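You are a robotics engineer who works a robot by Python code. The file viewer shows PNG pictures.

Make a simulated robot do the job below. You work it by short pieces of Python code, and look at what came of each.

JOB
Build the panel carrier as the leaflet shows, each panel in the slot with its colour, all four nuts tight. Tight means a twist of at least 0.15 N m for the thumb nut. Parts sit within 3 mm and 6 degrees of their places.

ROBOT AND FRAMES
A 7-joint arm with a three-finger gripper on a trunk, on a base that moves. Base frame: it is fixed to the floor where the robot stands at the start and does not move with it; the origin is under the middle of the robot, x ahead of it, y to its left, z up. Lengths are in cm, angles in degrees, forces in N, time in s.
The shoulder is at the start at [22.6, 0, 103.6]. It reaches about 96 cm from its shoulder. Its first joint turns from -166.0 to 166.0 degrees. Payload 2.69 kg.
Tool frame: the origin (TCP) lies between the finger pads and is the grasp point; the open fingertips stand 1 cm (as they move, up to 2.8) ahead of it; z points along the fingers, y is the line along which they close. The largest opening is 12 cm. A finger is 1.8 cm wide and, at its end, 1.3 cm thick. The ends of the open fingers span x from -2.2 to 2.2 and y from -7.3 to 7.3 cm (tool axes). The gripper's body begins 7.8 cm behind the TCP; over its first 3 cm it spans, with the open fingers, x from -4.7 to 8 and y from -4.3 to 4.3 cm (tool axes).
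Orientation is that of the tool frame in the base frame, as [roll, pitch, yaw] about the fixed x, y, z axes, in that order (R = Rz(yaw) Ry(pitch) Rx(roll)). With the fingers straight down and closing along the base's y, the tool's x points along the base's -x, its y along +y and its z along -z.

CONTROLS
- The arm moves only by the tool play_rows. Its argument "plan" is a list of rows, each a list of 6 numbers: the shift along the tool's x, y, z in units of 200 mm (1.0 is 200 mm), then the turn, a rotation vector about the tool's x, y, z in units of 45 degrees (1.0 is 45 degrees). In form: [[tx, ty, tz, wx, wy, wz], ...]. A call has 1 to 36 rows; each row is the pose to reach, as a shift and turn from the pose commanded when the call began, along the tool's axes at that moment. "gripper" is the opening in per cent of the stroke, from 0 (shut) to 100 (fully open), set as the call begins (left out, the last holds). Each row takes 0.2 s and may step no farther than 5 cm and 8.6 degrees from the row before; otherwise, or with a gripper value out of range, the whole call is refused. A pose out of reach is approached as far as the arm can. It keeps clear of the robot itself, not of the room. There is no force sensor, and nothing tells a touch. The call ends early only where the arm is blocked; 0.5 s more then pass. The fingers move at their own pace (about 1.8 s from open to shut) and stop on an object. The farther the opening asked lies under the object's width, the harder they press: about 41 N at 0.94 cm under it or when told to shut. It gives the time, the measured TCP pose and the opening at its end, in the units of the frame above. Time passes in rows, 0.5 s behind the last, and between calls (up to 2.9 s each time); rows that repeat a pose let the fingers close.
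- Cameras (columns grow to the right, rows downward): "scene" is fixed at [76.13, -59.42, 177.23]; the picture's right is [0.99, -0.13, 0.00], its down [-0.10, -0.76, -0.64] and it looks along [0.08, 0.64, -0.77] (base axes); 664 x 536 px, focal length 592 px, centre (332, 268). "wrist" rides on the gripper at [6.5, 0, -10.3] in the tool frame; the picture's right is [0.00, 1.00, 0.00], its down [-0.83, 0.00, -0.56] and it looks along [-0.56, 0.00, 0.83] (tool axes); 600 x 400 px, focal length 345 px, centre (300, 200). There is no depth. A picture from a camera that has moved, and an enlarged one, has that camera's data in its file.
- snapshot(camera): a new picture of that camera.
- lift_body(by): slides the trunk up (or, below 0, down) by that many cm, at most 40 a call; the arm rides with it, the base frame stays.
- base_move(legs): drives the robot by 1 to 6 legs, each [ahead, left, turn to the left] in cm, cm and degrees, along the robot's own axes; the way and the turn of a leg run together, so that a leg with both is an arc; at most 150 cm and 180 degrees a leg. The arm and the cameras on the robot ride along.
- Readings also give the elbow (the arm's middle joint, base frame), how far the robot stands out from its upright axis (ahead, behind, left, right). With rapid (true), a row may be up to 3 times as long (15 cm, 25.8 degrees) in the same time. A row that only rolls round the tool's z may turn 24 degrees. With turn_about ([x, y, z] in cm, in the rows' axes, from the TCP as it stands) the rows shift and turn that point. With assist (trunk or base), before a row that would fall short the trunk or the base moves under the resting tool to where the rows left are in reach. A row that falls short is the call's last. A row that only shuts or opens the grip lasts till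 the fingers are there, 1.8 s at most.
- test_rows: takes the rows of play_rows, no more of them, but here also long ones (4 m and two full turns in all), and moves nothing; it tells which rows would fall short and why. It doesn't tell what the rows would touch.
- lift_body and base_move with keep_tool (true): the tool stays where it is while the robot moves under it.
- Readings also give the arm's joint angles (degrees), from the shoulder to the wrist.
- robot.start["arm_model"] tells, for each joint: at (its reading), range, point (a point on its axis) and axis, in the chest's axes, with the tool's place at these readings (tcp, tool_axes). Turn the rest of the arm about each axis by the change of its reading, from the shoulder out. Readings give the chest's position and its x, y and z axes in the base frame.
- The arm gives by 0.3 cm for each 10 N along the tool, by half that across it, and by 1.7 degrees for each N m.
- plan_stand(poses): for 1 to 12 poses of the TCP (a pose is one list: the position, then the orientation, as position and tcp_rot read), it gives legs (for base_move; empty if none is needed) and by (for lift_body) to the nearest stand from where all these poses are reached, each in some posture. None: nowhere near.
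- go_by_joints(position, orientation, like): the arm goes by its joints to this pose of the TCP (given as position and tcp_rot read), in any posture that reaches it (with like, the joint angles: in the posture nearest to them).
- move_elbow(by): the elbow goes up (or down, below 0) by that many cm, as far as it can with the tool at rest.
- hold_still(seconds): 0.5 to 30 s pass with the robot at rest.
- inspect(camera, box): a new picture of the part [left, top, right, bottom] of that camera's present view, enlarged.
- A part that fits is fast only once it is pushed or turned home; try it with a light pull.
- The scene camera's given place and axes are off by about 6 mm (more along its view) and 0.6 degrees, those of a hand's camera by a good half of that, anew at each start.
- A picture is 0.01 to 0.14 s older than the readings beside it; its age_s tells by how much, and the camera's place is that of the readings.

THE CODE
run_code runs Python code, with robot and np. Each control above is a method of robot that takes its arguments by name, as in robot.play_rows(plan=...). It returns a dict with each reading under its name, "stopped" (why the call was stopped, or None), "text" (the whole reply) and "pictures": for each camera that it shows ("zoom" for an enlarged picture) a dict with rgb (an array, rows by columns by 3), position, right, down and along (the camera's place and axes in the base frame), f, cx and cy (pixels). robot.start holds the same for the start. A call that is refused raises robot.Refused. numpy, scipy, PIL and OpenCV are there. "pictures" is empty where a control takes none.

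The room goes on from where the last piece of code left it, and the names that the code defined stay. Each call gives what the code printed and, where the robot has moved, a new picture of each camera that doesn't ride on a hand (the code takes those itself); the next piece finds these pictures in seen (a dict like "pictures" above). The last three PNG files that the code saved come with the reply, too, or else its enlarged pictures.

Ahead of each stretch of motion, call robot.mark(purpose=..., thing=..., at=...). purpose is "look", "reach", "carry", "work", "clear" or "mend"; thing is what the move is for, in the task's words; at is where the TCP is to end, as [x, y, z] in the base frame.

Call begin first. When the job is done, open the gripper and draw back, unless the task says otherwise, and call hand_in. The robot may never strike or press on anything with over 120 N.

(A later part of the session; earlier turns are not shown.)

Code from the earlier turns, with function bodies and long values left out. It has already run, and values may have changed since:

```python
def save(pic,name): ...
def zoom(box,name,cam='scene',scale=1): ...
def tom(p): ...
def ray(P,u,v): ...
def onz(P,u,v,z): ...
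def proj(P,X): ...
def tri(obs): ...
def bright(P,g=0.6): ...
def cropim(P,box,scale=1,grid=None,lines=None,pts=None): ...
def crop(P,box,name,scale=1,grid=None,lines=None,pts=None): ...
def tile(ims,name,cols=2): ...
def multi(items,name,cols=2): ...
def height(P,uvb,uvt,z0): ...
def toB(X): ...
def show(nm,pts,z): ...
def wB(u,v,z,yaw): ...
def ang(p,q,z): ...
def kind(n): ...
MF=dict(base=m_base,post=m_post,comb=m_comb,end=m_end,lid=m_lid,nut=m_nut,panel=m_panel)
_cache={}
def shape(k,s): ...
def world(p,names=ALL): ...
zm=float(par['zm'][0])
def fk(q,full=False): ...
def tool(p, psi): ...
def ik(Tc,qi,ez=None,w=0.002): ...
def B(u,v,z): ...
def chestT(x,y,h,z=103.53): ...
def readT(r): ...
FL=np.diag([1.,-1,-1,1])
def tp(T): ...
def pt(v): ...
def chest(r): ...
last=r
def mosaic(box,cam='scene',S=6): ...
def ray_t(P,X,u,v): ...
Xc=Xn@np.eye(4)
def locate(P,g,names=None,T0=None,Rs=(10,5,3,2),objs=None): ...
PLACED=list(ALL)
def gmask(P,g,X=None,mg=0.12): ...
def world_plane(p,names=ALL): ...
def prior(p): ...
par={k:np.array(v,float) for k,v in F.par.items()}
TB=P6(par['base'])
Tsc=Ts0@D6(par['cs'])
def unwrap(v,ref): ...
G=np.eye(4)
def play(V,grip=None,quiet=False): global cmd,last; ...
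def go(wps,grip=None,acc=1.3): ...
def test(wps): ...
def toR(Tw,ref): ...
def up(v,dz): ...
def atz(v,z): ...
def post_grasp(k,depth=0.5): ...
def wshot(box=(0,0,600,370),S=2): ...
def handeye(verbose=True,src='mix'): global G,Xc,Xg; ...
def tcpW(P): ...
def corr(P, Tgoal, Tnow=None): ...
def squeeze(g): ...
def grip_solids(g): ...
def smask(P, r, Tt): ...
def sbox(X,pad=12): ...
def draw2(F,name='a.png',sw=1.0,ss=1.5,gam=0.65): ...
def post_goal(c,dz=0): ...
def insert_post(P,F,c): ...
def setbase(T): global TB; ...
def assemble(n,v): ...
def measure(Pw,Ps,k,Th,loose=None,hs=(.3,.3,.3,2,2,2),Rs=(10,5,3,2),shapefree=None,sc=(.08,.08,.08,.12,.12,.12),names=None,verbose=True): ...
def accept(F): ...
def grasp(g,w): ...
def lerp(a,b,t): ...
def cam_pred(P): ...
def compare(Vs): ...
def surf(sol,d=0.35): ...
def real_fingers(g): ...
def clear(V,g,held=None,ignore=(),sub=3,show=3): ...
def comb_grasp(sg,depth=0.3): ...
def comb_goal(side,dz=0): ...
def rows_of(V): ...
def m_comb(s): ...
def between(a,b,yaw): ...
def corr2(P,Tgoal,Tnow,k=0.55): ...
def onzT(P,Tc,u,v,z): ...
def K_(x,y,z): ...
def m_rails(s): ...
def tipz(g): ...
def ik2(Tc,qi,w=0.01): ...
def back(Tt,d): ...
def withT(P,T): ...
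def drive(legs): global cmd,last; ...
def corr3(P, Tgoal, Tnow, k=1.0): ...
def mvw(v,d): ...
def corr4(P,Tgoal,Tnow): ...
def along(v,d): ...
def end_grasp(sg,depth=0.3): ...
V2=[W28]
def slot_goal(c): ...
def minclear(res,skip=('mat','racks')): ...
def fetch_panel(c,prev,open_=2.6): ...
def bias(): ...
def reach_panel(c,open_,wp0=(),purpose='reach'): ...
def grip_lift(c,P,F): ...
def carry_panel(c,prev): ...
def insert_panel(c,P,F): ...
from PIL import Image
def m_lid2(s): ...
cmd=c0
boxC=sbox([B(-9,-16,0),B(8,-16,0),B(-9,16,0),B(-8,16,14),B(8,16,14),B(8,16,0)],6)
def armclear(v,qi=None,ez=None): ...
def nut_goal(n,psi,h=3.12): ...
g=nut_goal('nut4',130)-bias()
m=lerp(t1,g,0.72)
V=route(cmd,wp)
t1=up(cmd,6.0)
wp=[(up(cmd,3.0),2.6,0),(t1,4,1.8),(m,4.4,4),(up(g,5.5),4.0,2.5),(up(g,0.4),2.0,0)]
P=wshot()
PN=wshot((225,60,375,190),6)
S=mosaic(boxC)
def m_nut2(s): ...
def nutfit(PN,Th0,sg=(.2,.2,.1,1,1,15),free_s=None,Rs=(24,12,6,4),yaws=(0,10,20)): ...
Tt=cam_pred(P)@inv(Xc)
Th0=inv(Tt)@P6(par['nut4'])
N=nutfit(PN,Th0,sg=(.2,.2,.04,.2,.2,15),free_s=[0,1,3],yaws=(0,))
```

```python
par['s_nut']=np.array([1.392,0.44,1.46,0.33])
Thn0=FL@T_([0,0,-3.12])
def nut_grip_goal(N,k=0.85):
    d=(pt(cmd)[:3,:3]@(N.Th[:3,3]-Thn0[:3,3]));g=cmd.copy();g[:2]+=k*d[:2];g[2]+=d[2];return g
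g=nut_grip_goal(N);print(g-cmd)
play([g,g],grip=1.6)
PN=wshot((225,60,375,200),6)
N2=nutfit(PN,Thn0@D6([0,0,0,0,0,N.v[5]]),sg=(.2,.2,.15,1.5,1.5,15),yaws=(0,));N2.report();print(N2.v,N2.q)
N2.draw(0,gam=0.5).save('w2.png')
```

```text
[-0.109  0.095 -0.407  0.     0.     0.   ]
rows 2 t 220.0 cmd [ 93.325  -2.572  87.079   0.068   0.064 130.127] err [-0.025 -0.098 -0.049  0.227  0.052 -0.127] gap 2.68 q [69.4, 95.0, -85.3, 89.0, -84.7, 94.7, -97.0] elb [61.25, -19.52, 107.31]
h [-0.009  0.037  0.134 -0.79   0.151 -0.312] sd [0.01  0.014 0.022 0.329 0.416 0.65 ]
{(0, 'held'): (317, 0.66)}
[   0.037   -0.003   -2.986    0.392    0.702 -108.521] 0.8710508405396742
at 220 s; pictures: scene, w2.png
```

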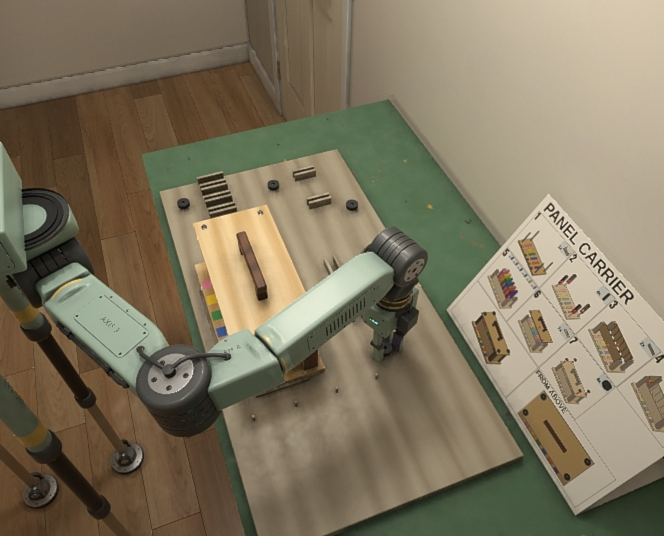

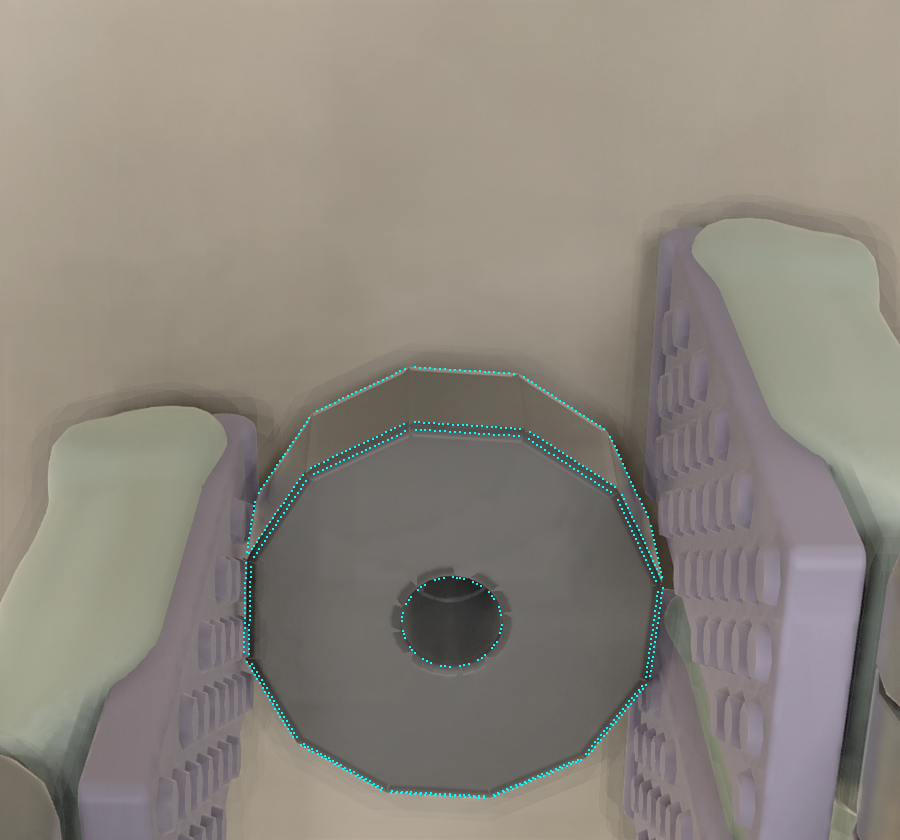

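```python
def m_nut2(s):
    r,z0,z1,rh,c,cz=s
    return [solid([ngon(12,r-c,z0),ngon(12,r,z0+cz),ngon(12,r,z1-cz),ngon(12,r-c,z1)],skip=[('v',0),('v',2)]),decal(ngon(16,rh,z1))]
MF['nut']=m_nut2;_cache.clear()
PNa=N.views[0]['P'];PNb=PN
s0=np.array([1.392,0.42,1.46,0.33,0.06,0.06])
Ta,Tb_=N.Th,N2.Th
Fj=Fit(dict(a=np.zeros(6),b=np.zeros(6),s=s0.copy()),[dict(P=PNa,cam=lambda p:Xc,objs=lambda p:{'n':(Ta@D6(p['a']),m_nut2(p['s']))}),dict(P=PNb,cam=lambda p:Xc,objs=lambda p:{'n':(Tb_@D6(p['b']),m_nut2(p['s']))})],dict(a=None,b=None,s=[0,1,3,4,5]),
  lambda p:np.r_[p['a']/np.array([.2,.2,.01,.1,.1,5]),p['b']/np.array([.2,.2,.3,1.5,1.5,5]),(p['s']-s0)/0.05]).run(Rs=(5,4,3),step=6,thr=0.6,wt=0.3)
Fj.report();print(toP6(FL@Ta@D6(Fj.par['a'])),toP6(FL@Tb_@D6(Fj.par['b'])))
Fj.draw(1,box=(230,350,680,810),scale=2.4,gam=0.45,meas=True).save('w2.png')
Fj.draw(0,box=(230,300,680,760),scale=2.4,gam=0.45,meas=True).save('w1.png')
```

```text
a [-0.006  0.015  0.    -0.05  -0.016 -0.085] sd [0.003 0.007 0.01  0.097 0.096 0.49 ]
b [ 0.009 -0.022 -0.047 -0.221 -0.112  0.083] sd [0.008 0.013 0.023 0.261 0.281 0.436]
s [1.394 0.439 1.46  0.339 0.06  0.03 ] sd [0.002 0.019 0.003 0.05  0.009]
{(0, 'n'): (348, 0.37), (1, 'n'): (356, 0.18)}
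[   0.184    0.027   -3.527    0.042    0.325 -108.294] [   0.013   -0.004   -3.032    0.355    0.947 -108.437]
at 220 s; pictures: w2.png, w1.png
```

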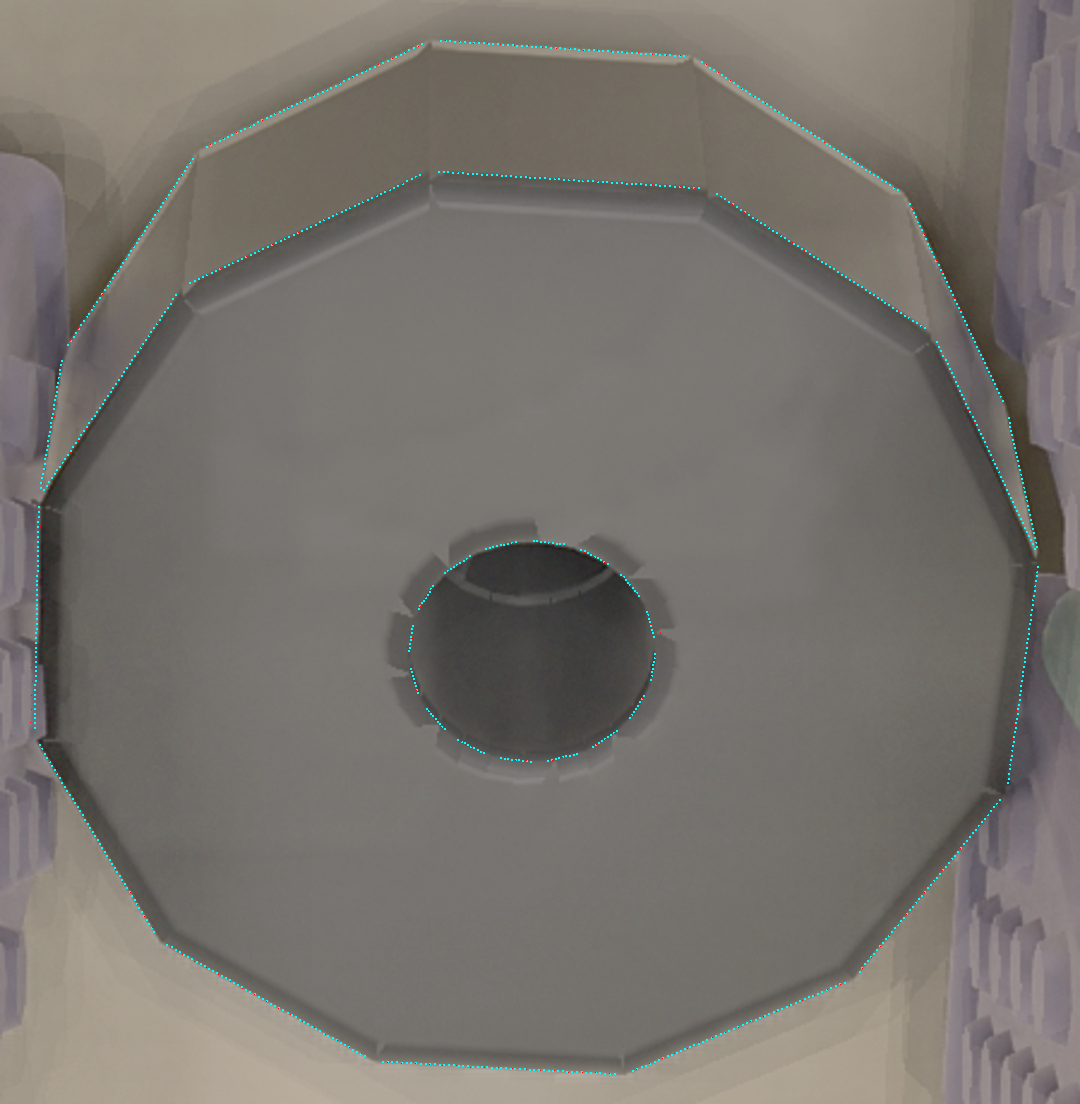

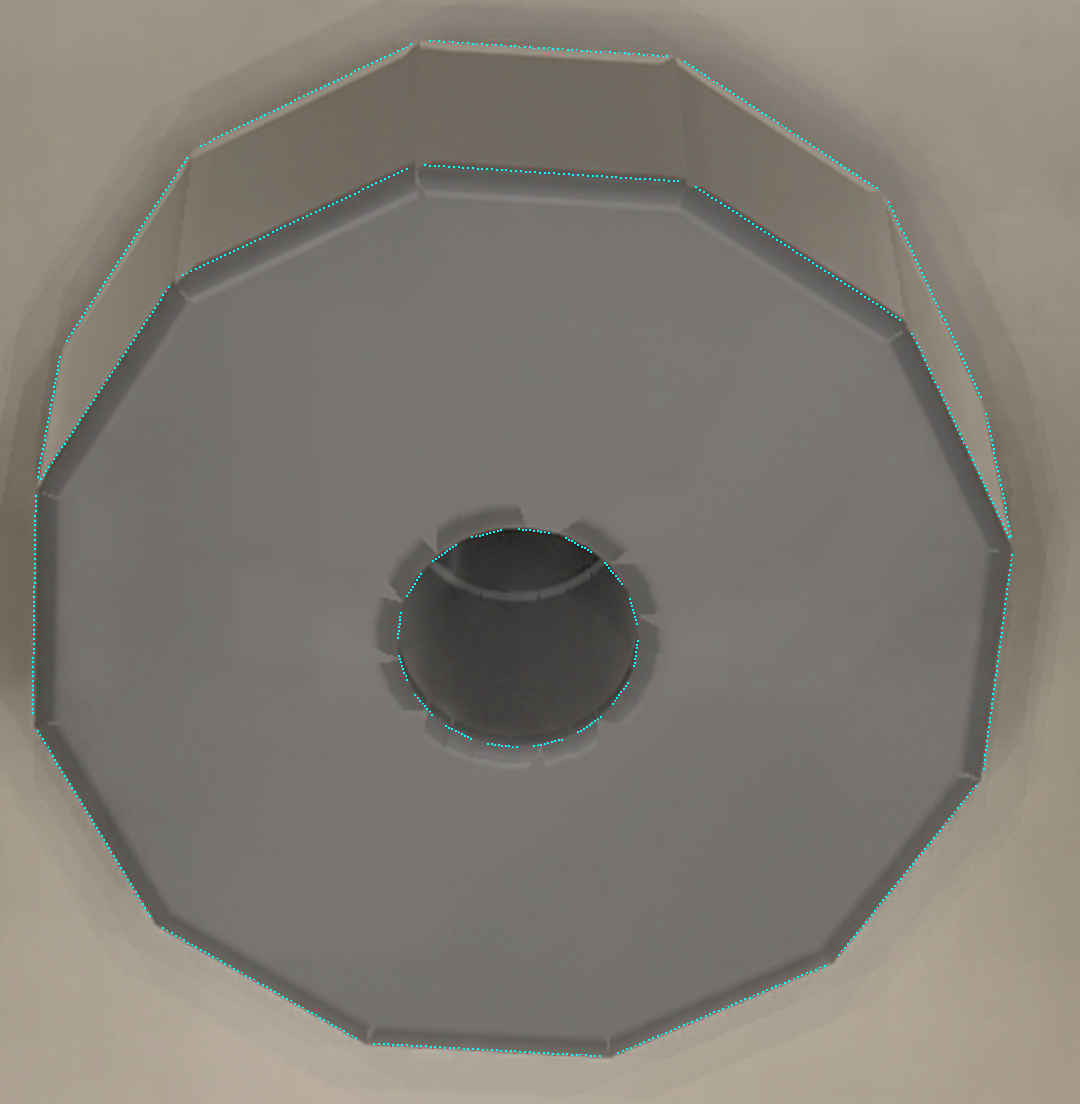

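```python
par['s_nut']=Fj.par['s'].copy();Thn=Tb_@D6(Fj.par['b'])
PLACED.remove('nut4')
ROD=dict(A=(-5.492,-14.195),B=(5.492,-14.195),C=(5.492,14.195),D=(-5.492,14.195))
def rod_goal(r,z,psi,Th):
    # hand upright, nut's bottom centre on the rod axis at board height z
    T=pt([*B(*ROD[r],z),0,0,psi]);T[:3,3]-=T[:3,:3]@Th[:3,3];return T
pre=toR(rod_goal('B',12.6,204,Thn),204)-bias();print(pre,armclear(pre)[0])
w1=atz(cmd,pre[2]+1.4);w1[5]+=22
wp=[(up(cmd,1.5),1.5,0),(w1,4.2,3.5),(up(pre,1.4),3.8,1.0),(pre,1.2,0)]
res=clear(route(cmd,wp),2.68,('nut',Thn));test(wp)
```

```text
[ 79.796  -4.184 100.958   0.068   0.064 204.127] [  83.418   96.268  -62.9    108.576  -74.25   113.231 -161.226]
clearance: [(('hand', 'mat'), 0.55, 0), (('held', 'mat'), 0.74, 0), (('hand', 'base'), 1.39, 15), (('held', 'base'), 1.42, 15), (('hand', 'lid'), 1.68, 15), (('held', 'lid'), 1.87, 15)] rows 16
16 every row is in reach
at 220 s; pictures: scene
```

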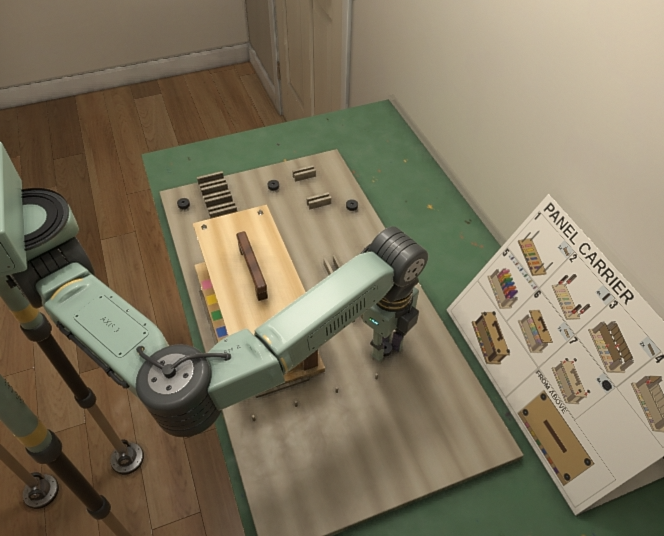

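```python
robot.mark(purpose='carry',thing='thumb nut',at=list(up(pre,-1.0)[:3]))
go(wp)
def rodshot(r,pad=4.0):
    u,v=ROD[r];return mosaic(sbox([B(u+a,v+b,z) for a in(-pad,pad) for b in(-pad,pad) for z in(9,15)],3))
P=wshot();PN=wshot((225,60,375,200),6);S=rodshot('B')
N=nutfit(PN,Thn,sg=(.2,.2,.15,1.5,1.5,15),yaws=(0,),Rs=(16,8,4,3));print(N.v,N.q)
F=measure(P,S,'nut',N.Th,loose=dict(lid=(.04,.04,0.02,0,0,.1)),Rs=(12,6,3,2),sc=(.15,)*6,hs=(.02,.02,.04,.3,.3,1))
F.draw(0,gam=0.6).save('w1.png');F.draw(1,scale=2,gam=0.6).save('s1.png');print(last['text'])
```

```text
rows 16 t 223.6 cmd [ 79.796  -4.184 100.958   0.068   0.064 204.127] err [ 0.044 -0.076 -0.108 -0.017  0.068 -0.127] gap 2.64 q [87.0, 104.1, -68.6, 108.4, -69.1, 105.1, -164.1] elb [51.45, -24.15, 113.81]
[   0.009   -0.005   -3.035    0.41     0.987 -108.418] 0.33878277333423684
c [-0.02   0.021  0.031  0.002  0.01  -0.003] sd [0.027 0.022 0.037 0.137 0.122 0.129]
h [-0.003 -0.002 -0.006  0.036  0.022  0.024] sd [0.011 0.013 0.028 0.278 0.282 0.937]
base [-0.003 -0.008  0.     0.     0.    -0.012] sd [0.041 0.016 0.164]
lid [-0.005 -0.01   0.003  0.     0.     0.009] sd [0.029 0.021 0.019 0.089]
{(0, 'lid'): (82, 0.24), (0, 'held'): (76, 0.28), (1, 'base'): (5, 0.89), (1, 'postB'): (53, 0.31), (1, 'end1'): (43, 0.32), (1, 'lid'): (69, 0.28), (1, 'held'): (21, 0.89)}
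lid in board [ -0.028   0.057  10.353   0.      0.    179.928]
held in board [  5.622 -14.24   12.556  -0.195  -0.858  82.447]
tcp - cmd [ 0.137  0.023 -0.078 -0.059  0.055 -0.095]
time: 223.6
position: [79.84, -4.26, 100.85]
tcp_rot: [179.9, -0.1, -156.0]
finger_gap: 2.64
joint angles: [87.0, 104.1, -68.6, 108.4, -69.1, 105.1, -164.1]
elbow: [51.45, -24.15, 113.81]
joints allow a turn about the tool's z of: [60.0, -10.0]
trunk travel left (down, up): [-61.6, -0.2]
robot x, y, heading: [16.4, 3.25, 12.9]
stands out: [64.8, 30.6, 30.6, 41.5]
chest position: [28.92, 6.29, 103.89]
chest axes: [[0.9745, 0.2243, -0.0001], [-0.2243, 0.9745, 0.0001], [0.0001, 0.0, 1.0]]
at 224 s; pictures: scene, w1.png, s1.png
```

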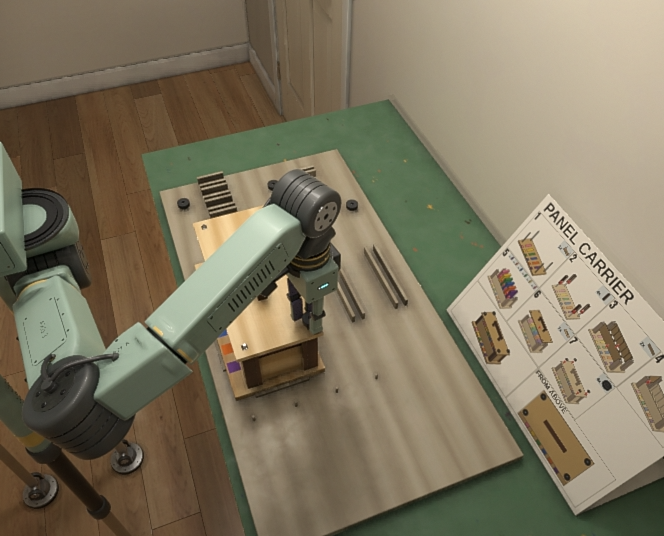

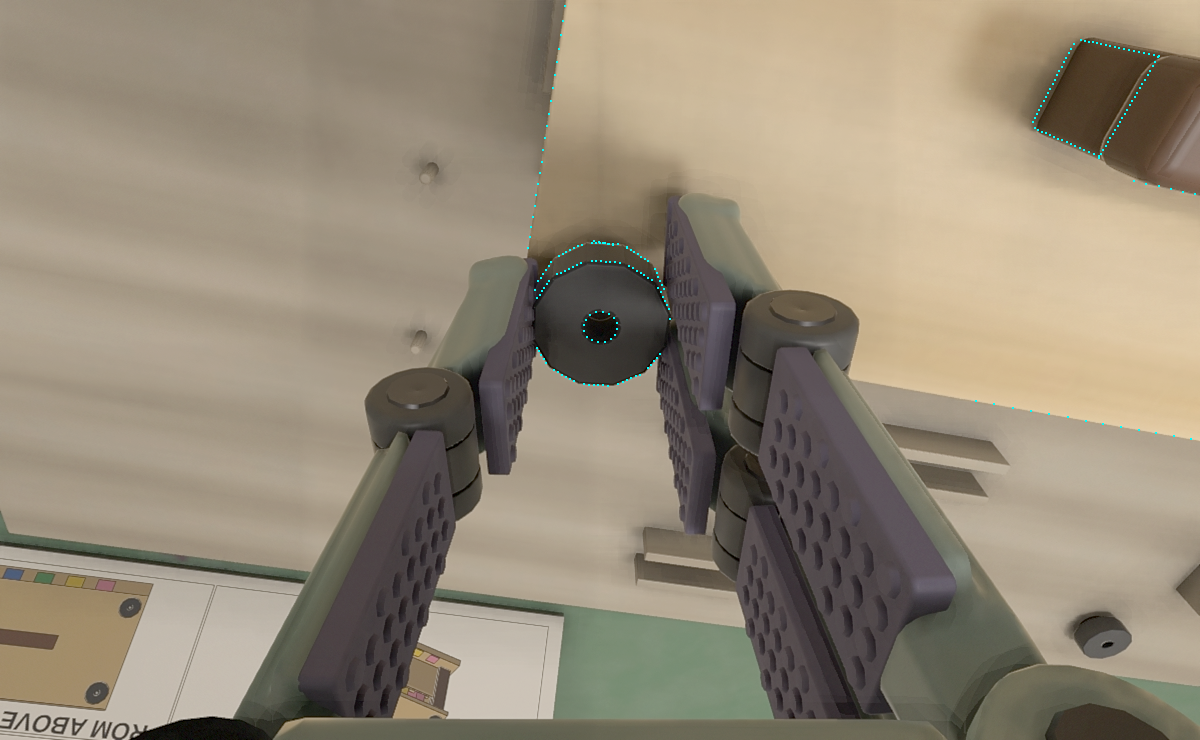

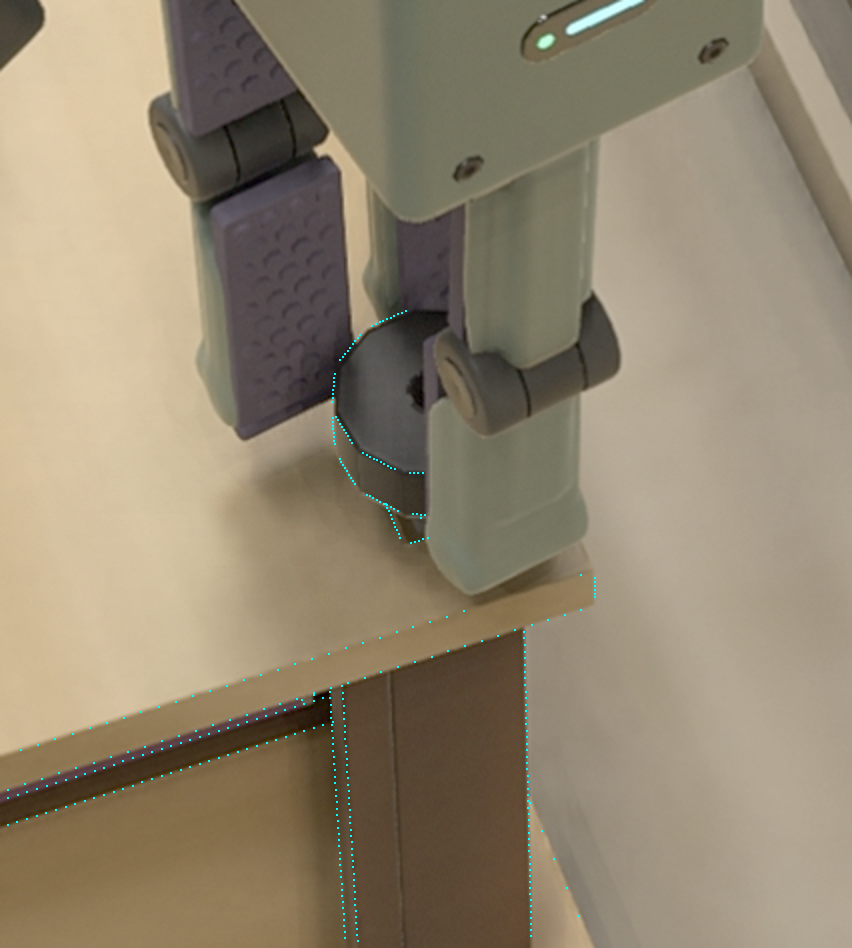

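```python
accept(F);V2.append(P);Thn=F.Th
def nutmeas(r,Th,tag='',held=True,Rs=(12,6,3,2)):
    P=wshot();PN=wshot((225,60,375,200),6);S=rodshot(r)
    N=nutfit(PN,Th,sg=(.2,.2,.2,1.5,1.5,15),yaws=(0,10,20) if not held else (0,),Rs=(20,10,5,3))
    if N.q>0.6: N=nutfit(PN,Th,sg=(.2,.2,.3,1.5,1.5,15),yaws=(0,10,20),Rs=(30,16,8,4,3))
    print('in hand',N.v,'q',round(N.q,2))
    F=measure(P,S,'nut',N.Th,loose=dict(lid=(.04,.04,0.01,0,0,.1)),Rs=Rs,sc=(.15,.15,.3,.2,.2,.3),hs=(.02,.02,.04,.3,.3,1),verbose=False)
    F.N=N;F.P=P;F.S=S;F.v=toP6(inv(F.L['base'])@F.To)
    print('nut in board',F.v,'off rod',F.v[:2]-ROD[r],'base',toP6(F.L['base'])[[0,1,5]],'lid',toP6(inv(F.L['base'])@F.L['lid'])[[0,1,2,5]]);print('tcp-cmd',unwrap(tp(inv(G)@F.Tt),cmd[5])-cmd,'sd',F.sd['c'])
    ims=[F.draw(0,scale=0.7,gam=0.6),N.draw(0,scale=0.62,gam=0.5),F.draw(1,scale=1.1,gam=0.6)]
    out=Image.new('RGB',(sum(i.width for i in ims),max(i.height for i in ims)));x=0
    for i in ims:out.paste(i,(x,0));x+=i.width
    out.save('n%s.png'%tag);return F
g=corr2(P,rod_goal('B',11.62,cmd[5],Thn),F.Tt,0.75);g[3:]=cmd[3:];print(g-cmd)
go([(up(g,0.75),0.3,0.03),(g,0.3,0)],acc=0.5)
F=nutmeas('B',Thn)
```

```text
[-0.119  0.008 -0.942  0.     0.     0.   ]
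rows 4 t 224.5 cmd [ 79.677  -4.176 100.016   0.068   0.064 204.127] err [ 0.003 -0.034  0.174  0.024 -0.024 -0.227] gap 2.64 q [87.3, 103.4, -69.1, 109.4, -69.7, 104.5, -163.8] elb [51.07, -23.87, 113.54]
in hand [   0.022   -0.009   -3.037    0.13     0.81  -109.042] q 0.32
nut in board [  5.462 -14.163  11.837   0.065  -0.622  81.777] off rod [-0.03   0.032] base [71.689  8.471 12.978] lid [ -0.025   0.059  10.353 179.932]
tcp-cmd [ 0.109  0.057  0.148 -0.048  0.064 -0.125] sd [0.031 0.022 0.033 0.181 0.164 0.211]
at 225 s; pictures: scene, n.png
```

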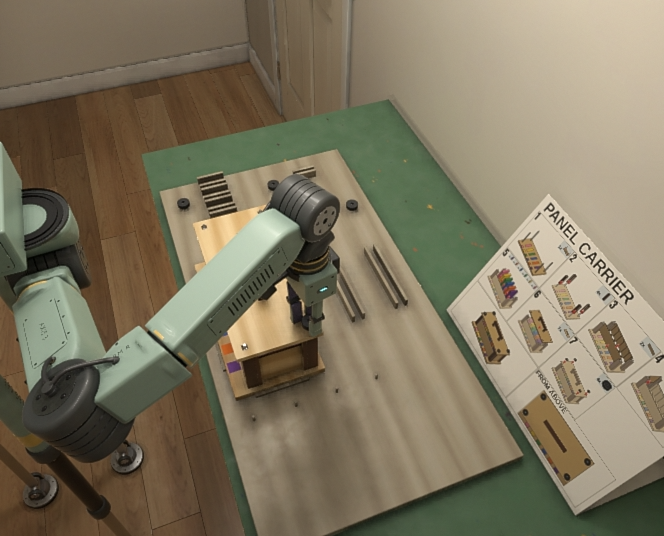

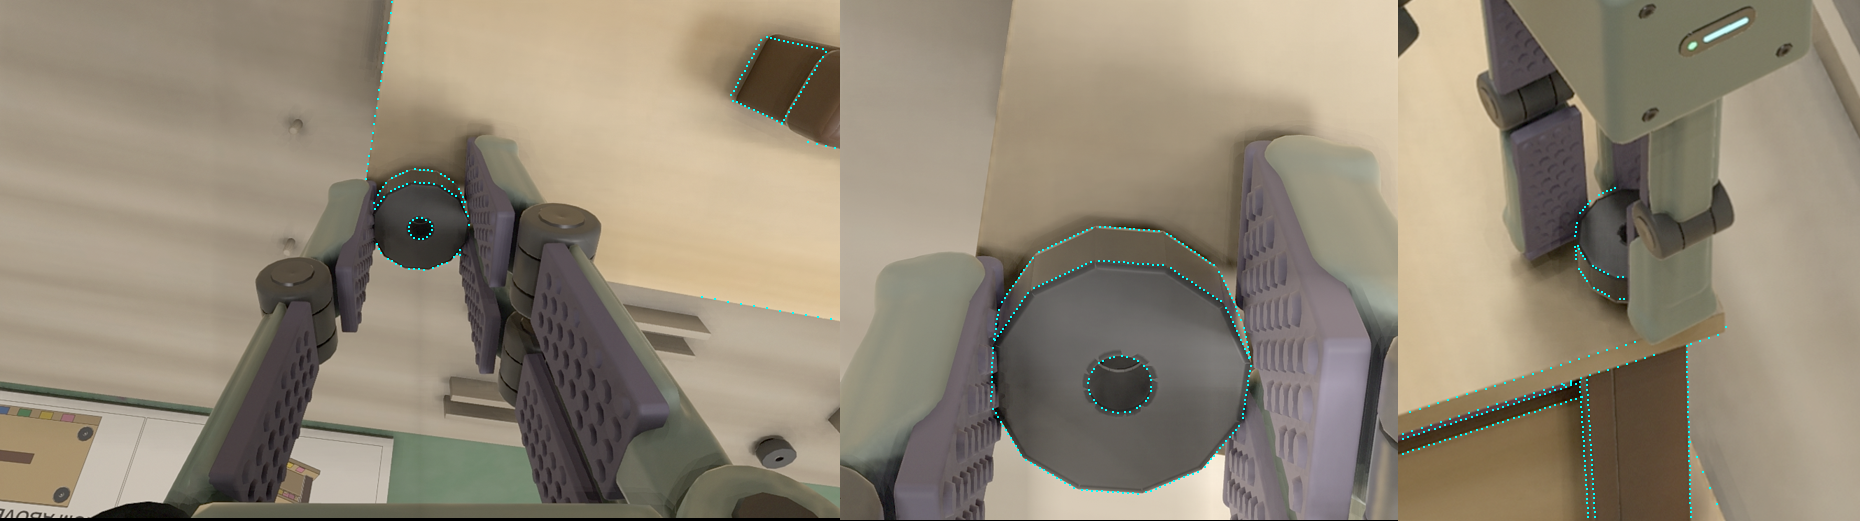

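```python
def rollV(dpsi,dz=0,dxy=(0,0),start=None,step=23.8,ease=True):
    s=(cmd if start is None else start).copy();A=abs(dpsi)
    if ease:
        n=max(int(np.ceil(A/step+1.0)),2);w=np.ones(n);w[0]=w[-1]=0.5
    else:
        n=int(np.ceil(A/step));w=np.ones(n)
    t=np.cumsum(w)/w.sum()
    return np.array([s+np.array([dxy[0],dxy[1],dz,0,0,dpsi])*x for x in t])
V=rollV(-330,-0.03);print(len(V),np.diff(V[:,5]));print(np.array(rows_of(V))[[0,1,-1]])
print(robot.test_rows(plan=rows_of(V))['text'])
```

```text
15 [-23.571 -23.571 -23.571 -23.571 -23.571 -23.571 -23.571 -23.571 -23.571 -23.571 -23.571 -23.571 -23.571 -11.786]
[[-0.    -0.     0.     0.    -0.     0.262]
 [-0.    -0.     0.     0.    -0.     0.786]
 [-0.    -0.     0.001  0.    -0.    -0.667]]
would fall short: row 12, 13, 14, 15 (row 12: joint 6, 7 at its end (1 is at the shoulder); short by 0.2 cm and 76.0 degrees; another posture of the arm reaches the last pose; with assist the robot looks for a place from which the rows are in reach)
at 225 s; pictures: scene
```

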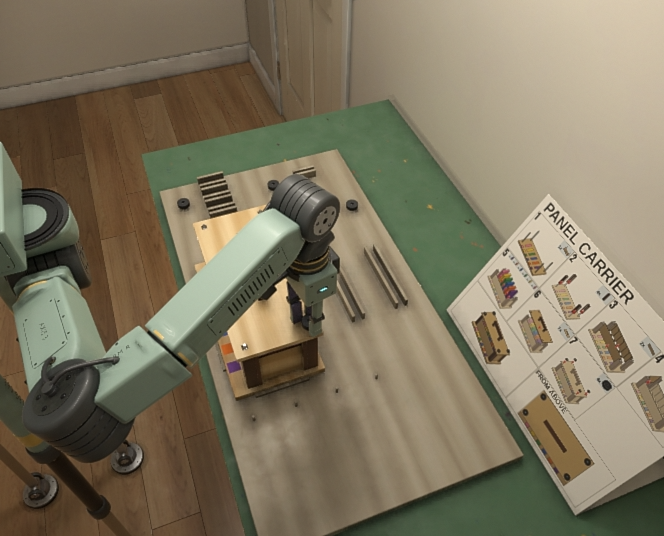

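```python
def rows_of(V):
    Ti=inv(pt(cmd));R=[];prev=np.zeros(3)
    for v in V:
        d=toD6(Ti@pt(v));w=d[3:];a=np.linalg.norm(w)
        if a>1e-6:
            c=[w/a*(a+360*k) for k in(-1,0,1)];w=min(c,key=lambda x:np.linalg.norm(x-prev))
        prev=w;R.append([float(x) for x in np.r_[d[:3]/20,w/45]])
    return R
print(np.array(rows_of(V))[:,5])
print(robot.test_rows(plan=rows_of(V))['text'])
```

```text
[0.262 0.786 1.31  1.833 2.357 2.881 3.405 3.929 4.452 4.976 5.5   6.024 6.548 7.071 7.333]
every row is in reach
at 225 s; pictures: scene
```

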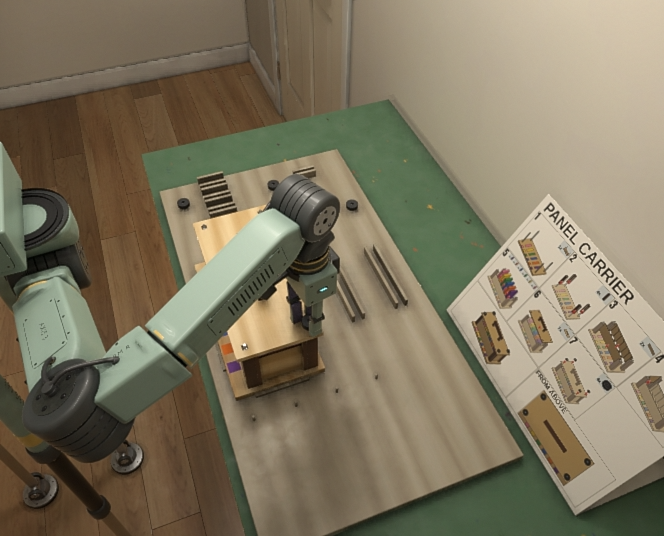

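```python
robot.mark(purpose='work',thing='thumb nut',at=list(up(cmd,-0.45)[:3]))
Thn=F.Th;Fprev=F
play(rollV(-330,-0.03))
F=nutmeas('B',Thn)
```

```text
rows 15 t 227.9 cmd [  79.677   -4.176   99.986    0.068    0.064 -125.873] err [ 0.043 -0.024  0.014 -0.068 -0.064 -0.427] gap 2.64 q [90.3, 112.4, -74.9, 109.5, -63.8, 95.8, 162.6] elb [49.12, -22.9, 118.46]
in hand [   0.03    -0.007   -3.029   -0.017    0.7   -109.837] q 0.29
nut in board [  5.488 -14.202  11.716   0.376  -0.446 110.778] off rod [-0.004 -0.007] base [71.663  8.457 13.034] lid [ -0.037   0.056  10.353 179.918]
tcp-cmd [ 0.124  0.044  0.045 -0.137 -0.073 -0.255] sd [0.026 0.023 0.036 0.121 0.144 0.193]
at 228 s; pictures: scene, n.png
```

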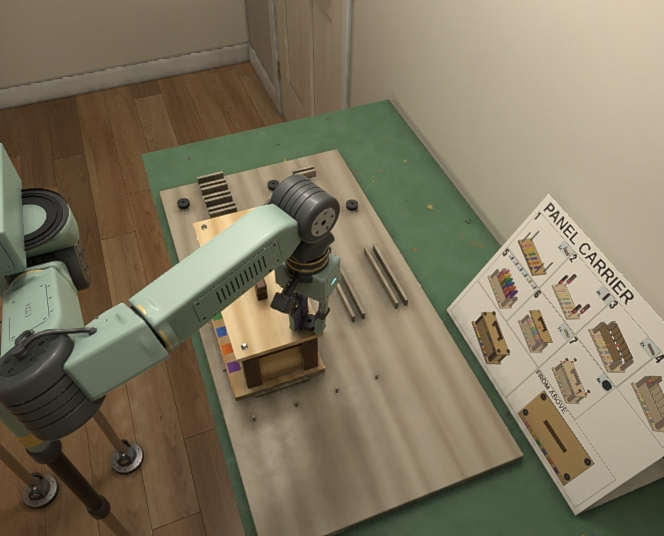

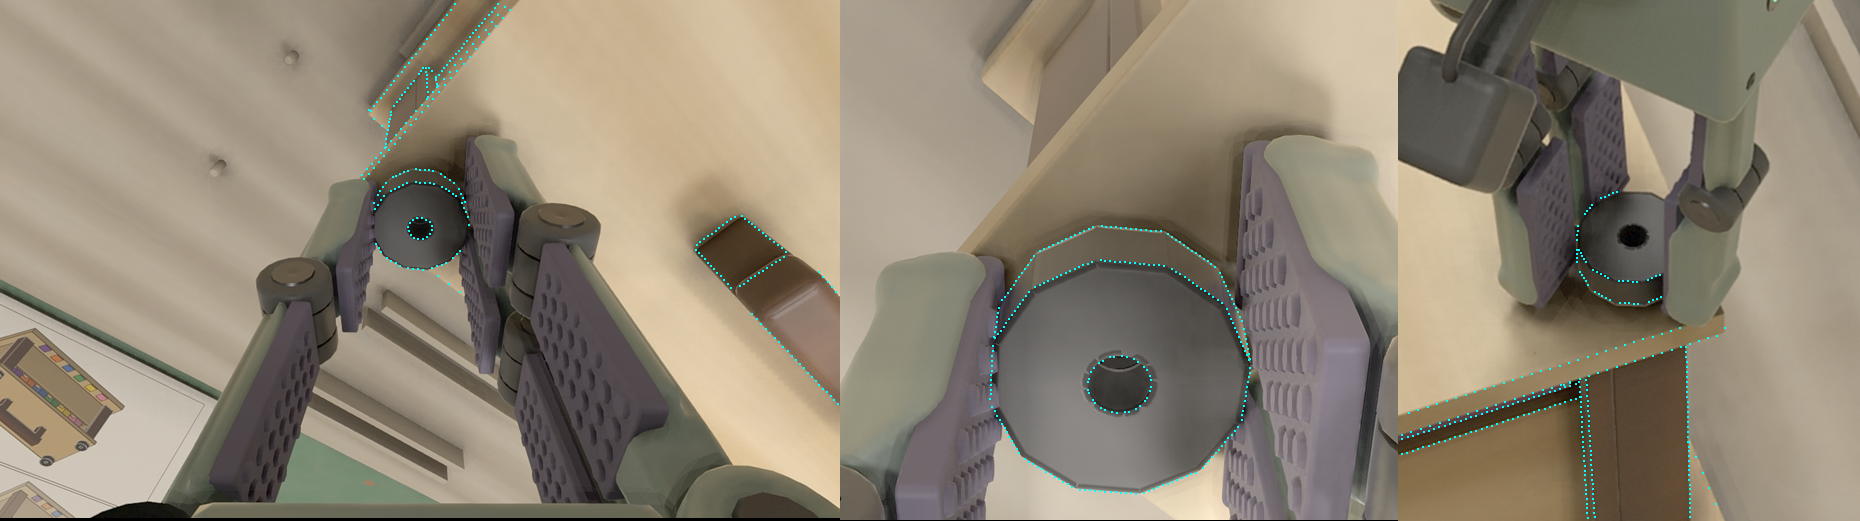

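```python
def back(dpsi,dz=0,dxy=(0,0),open_=3.8):
    return play(np.vstack([cmd,rollV(dpsi,dz,dxy)]),grip=open_)
def stroke(dpsi,dz=-0.1,sq=2.1):
    return play(np.vstack([cmd,rollV(-dpsi,dz)]),grip=sq)
def free_nut(r,z,yaw):
    # expected nut pose in the hand, from the arm's pose
    Tt=G@pt(cmd+np.array([0.12,0.04,-0.06,0,0,0]));return inv(Tt)@TB@P6([*ROD[r],z,0,0,yaw])
HIST=[F.v.copy()]
back(330,0.02)
F0=nutmeas('B',free_nut('B',F.v[2],F.v[5]),'0')
stroke(330)
F=nutmeas('B',F0.Th,'1');HIST.append(F.v.copy())
```

```text
rows 16 t 232.0 cmd [ 79.677  -4.176 100.006   0.068   0.064 204.127] err [-0.087 -0.214 -0.046  0.065 -0.114  0.073] gap 3.82 q [87.5, 103.4, -69.2, 109.4, -69.6, 104.3, -164.2] elb [51.35, -23.93, 113.51]
in hand [  0.004  -0.     -2.936   0.237   0.65  -80.308] q 0.31
nut in board [  5.466 -14.168  11.72    0.045  -0.593 110.705] off rod [-0.026  0.027] base [71.689  8.465 12.934] lid [ -0.019   0.058  10.353 179.939]
tcp-cmd [ 0.08   0.033 -0.058  0.083 -0.012  0.036] sd [0.03  0.022 0.032 0.172 0.163 0.203]
rows 16 t 236.1 cmd [  79.677   -4.176   99.906    0.068    0.064 -125.873] err [ 0.153 -0.274 -0.036  0.035 -0.263 -0.227] gap 2.65 q [90.7, 112.6, -75.2, 109.7, -63.8, 95.2, 162.3] elb [49.0, -22.66, 118.61]
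in hand [ -0.015  -0.078  -2.882  -0.169   0.61  -80.257] q 0.32
nut in board [  5.48  -14.217  11.665   0.462  -0.387 140.568] off rod [-0.012 -0.022] base [71.678  8.455 12.975] lid [ -0.033   0.054  10.353 179.914]
tcp-cmd [ 0.147 -0.065 -0.071 -0.085 -0.175 -0.135] sd [0.026 0.022 0.03  0.117 0.137 0.193]
at 236 s; pictures: scene, n0.png, n1.png
```

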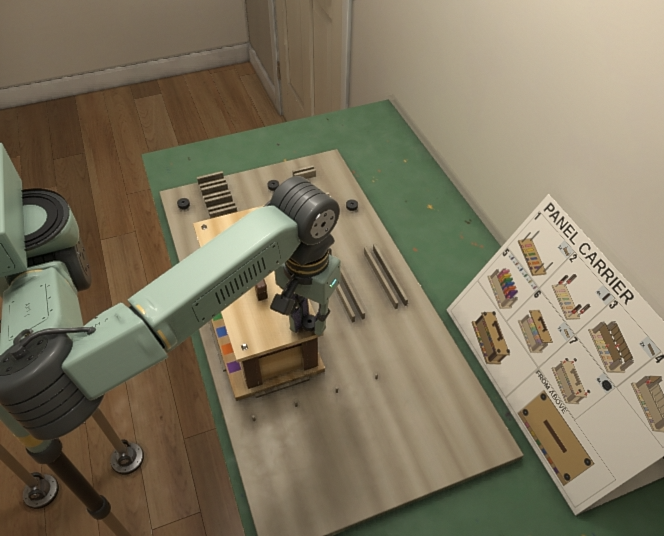

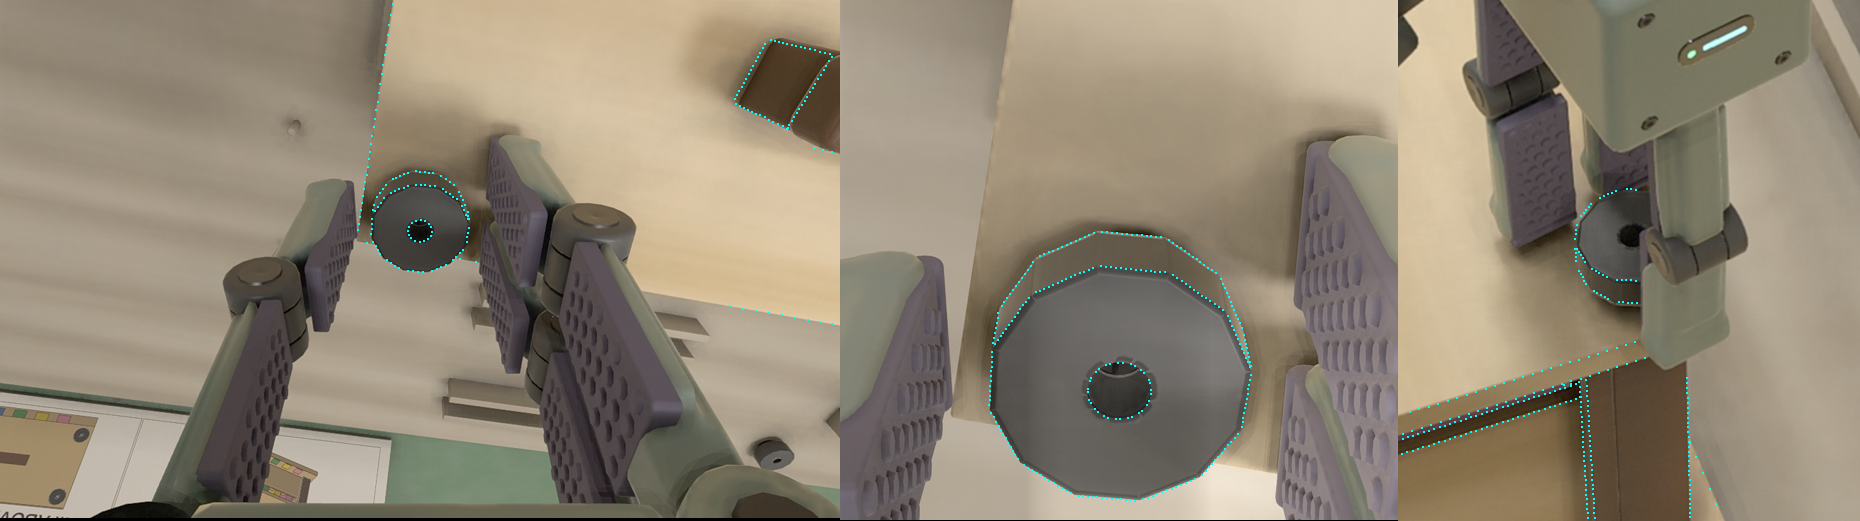

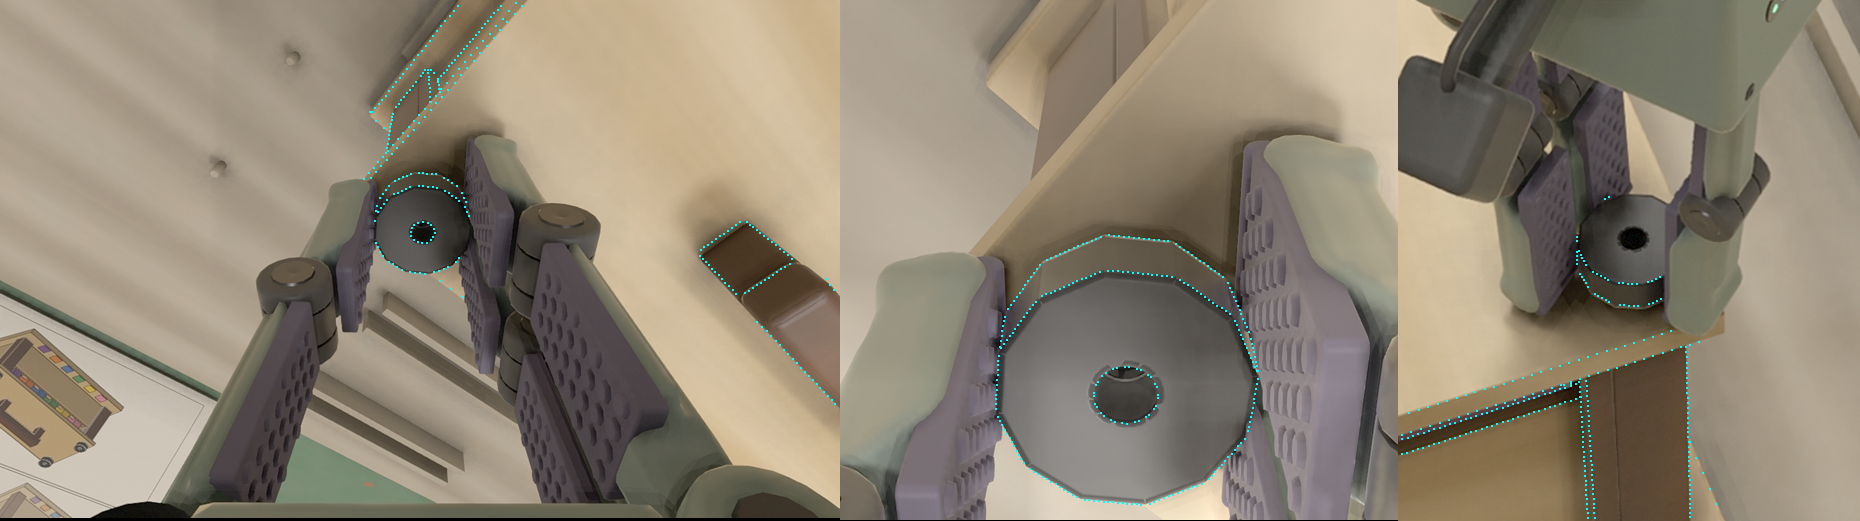

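```python
def cyc(r,F,A=332,sq=2.1,dzb=0.06,dzs=-0.09,tag=''):
    back(A,dzb)
    P=wshot((225,60,375,200),6);N0=nutfit(P,free_nut(r,F.v[2],F.v[5]),sg=(.2,.2,.2,1.5,1.5,15),yaws=(0,),Rs=(20,10,5,3))
    if N0.q>0.6:N0=nutfit(P,free_nut(r,F.v[2],F.v[5]),sg=(.2,.2,.3,1.5,1.5,15),Rs=(30,16,8,4,3))
    print('  before',N0.v,round(N0.q,2))
    stroke(A,dzs,sq)
    F=nutmeas(r,N0.Th,tag);F.N0=N0;F.slip=(F.N.v[5]-N0.v[5]+15)%30-15
    print('  >>> z',round(F.v[2],3),'slip mod 30',round(F.slip,1));HIST.append(F.v.copy());return F
for i in range(4):
    F=cyc('B',F,tag=str(i))
    if abs(F.slip)>2.5 or F.v[2]<11.26 or np.abs(F.v[:2]-ROD['B']).max()>0.15:break
```

```text
rows 16 t 240.0 cmd [ 79.677  -4.176  99.966   0.068   0.064 206.127] err [ 0.113 -0.154 -0.166  0.2   -0.156 -0.026] gap 3.83 q [87.9, 104.2, -69.9, 109.5, -69.2, 103.2, -166.5] elb [50.85, -23.97, 113.79]
  before [  0.067  -0.054  -2.969   0.19    0.53  -22.669] 0.29
rows 16 t 244.1 cmd [  79.677   -4.176   99.876    0.068    0.064 -125.873] err [ 0.153 -0.074 -0.046  0.056 -0.403 -0.327] gap 2.66 q [90.9, 113.2, -75.6, 109.9, -63.4, 94.3, 162.1] elb [48.79, -22.77, 118.76]
in hand [  0.068  -0.074  -2.951  -0.212   0.395 -22.829] q 0.39
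nut in board [   5.49   -14.198   11.519    0.355   -0.345 -162.082] off rod [-0.002 -0.003] base [71.675  8.45  12.988] lid [ -0.028   0.057  10.353 179.925]
tcp-cmd [ 0.191  0.02  -0.12  -0.035 -0.316 -0.2  ] sd [0.026 0.022 0.035 0.12  0.138 0.194]
  >>> z 11.519 slip mod 30 -0.2
rows 16 t 248.0 cmd [ 79.677  -4.176  99.936   0.068   0.064 206.127] err [ 0.103 -0.104 -0.056  0.292  0.112 -0.027] gap 3.83 q [88.0, 104.6, -70.3, 109.5, -68.8, 102.8, -166.8] elb [50.75, -23.75, 113.94]
  before [-0.03  -0.066 -3.073  0.288  1.619  4.78 ] 0.46
rows 16 t 252.0 cmd [  79.677   -4.176   99.846    0.068    0.064 -125.873] err [ 0.173 -0.114  0.074 -0.103 -0.285  0.073] gap 2.6 q [90.6, 112.2, -75.0, 109.8, -64.1, 95.5, 162.3] elb [49.06, -22.9, 118.15]
in hand [ 0.014 -0.023 -3.093 -0.197  0.641  5.206] q 0.31
nut in board [   5.482  -14.211   11.474    0.464   -0.417 -133.656] off rod [-0.01  -0.016] base [71.688  8.453 12.93 ] lid [ -0.03    0.056  10.353 179.92 ]
tcp-cmd [ 0.118 -0.009  0.007 -0.113 -0.215  0.121] sd [0.027 0.023 0.033 0.119 0.137 0.192]
  >>> z 11.474 slip mod 30 0.4
rows 16 t 256.0 cmd [ 79.677  -4.176  99.906   0.068   0.064 206.127] err [ 0.113 -0.054  0.024 -0.068 -0.064  0.173] gap 3.84 q [87.6, 103.7, -69.5, 109.7, -69.7, 103.9, -166.3] elb [51.16, -24.04, 113.54]
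  before [-0.036 -0.011 -3.231 -0.093  1.415 33.238] 0.54
rows 16 t 260.0 cmd [  79.677   -4.176   99.816    0.068    0.064 -125.873] err [ 0.183 -0.004 -0.046 -0.044 -0.204  0.273] gap 2.63 q [90.5, 112.6, -75.3, 109.7, -63.9, 95.1, 162.0] elb [48.94, -22.82, 118.48]
in hand [ 0.157 -0.077 -3.12  -0.16   0.667 51.172] q 0.39
nut in board [  5.504 -14.203  11.39    0.429  -0.446 -87.497] off rod [ 0.012 -0.008] base [71.695  8.447 12.851] lid [ -0.038   0.054  10.353 179.903]
tcp-cmd [ 0.257  0.072 -0.021 -0.129 -0.198  0.278] sd [0.028 0.023 0.038 0.122 0.145 0.198]
  >>> z 11.39 slip mod 30 -12.1
at 260 s; pictures: scene, n0.png, n1.png, n2.png
```

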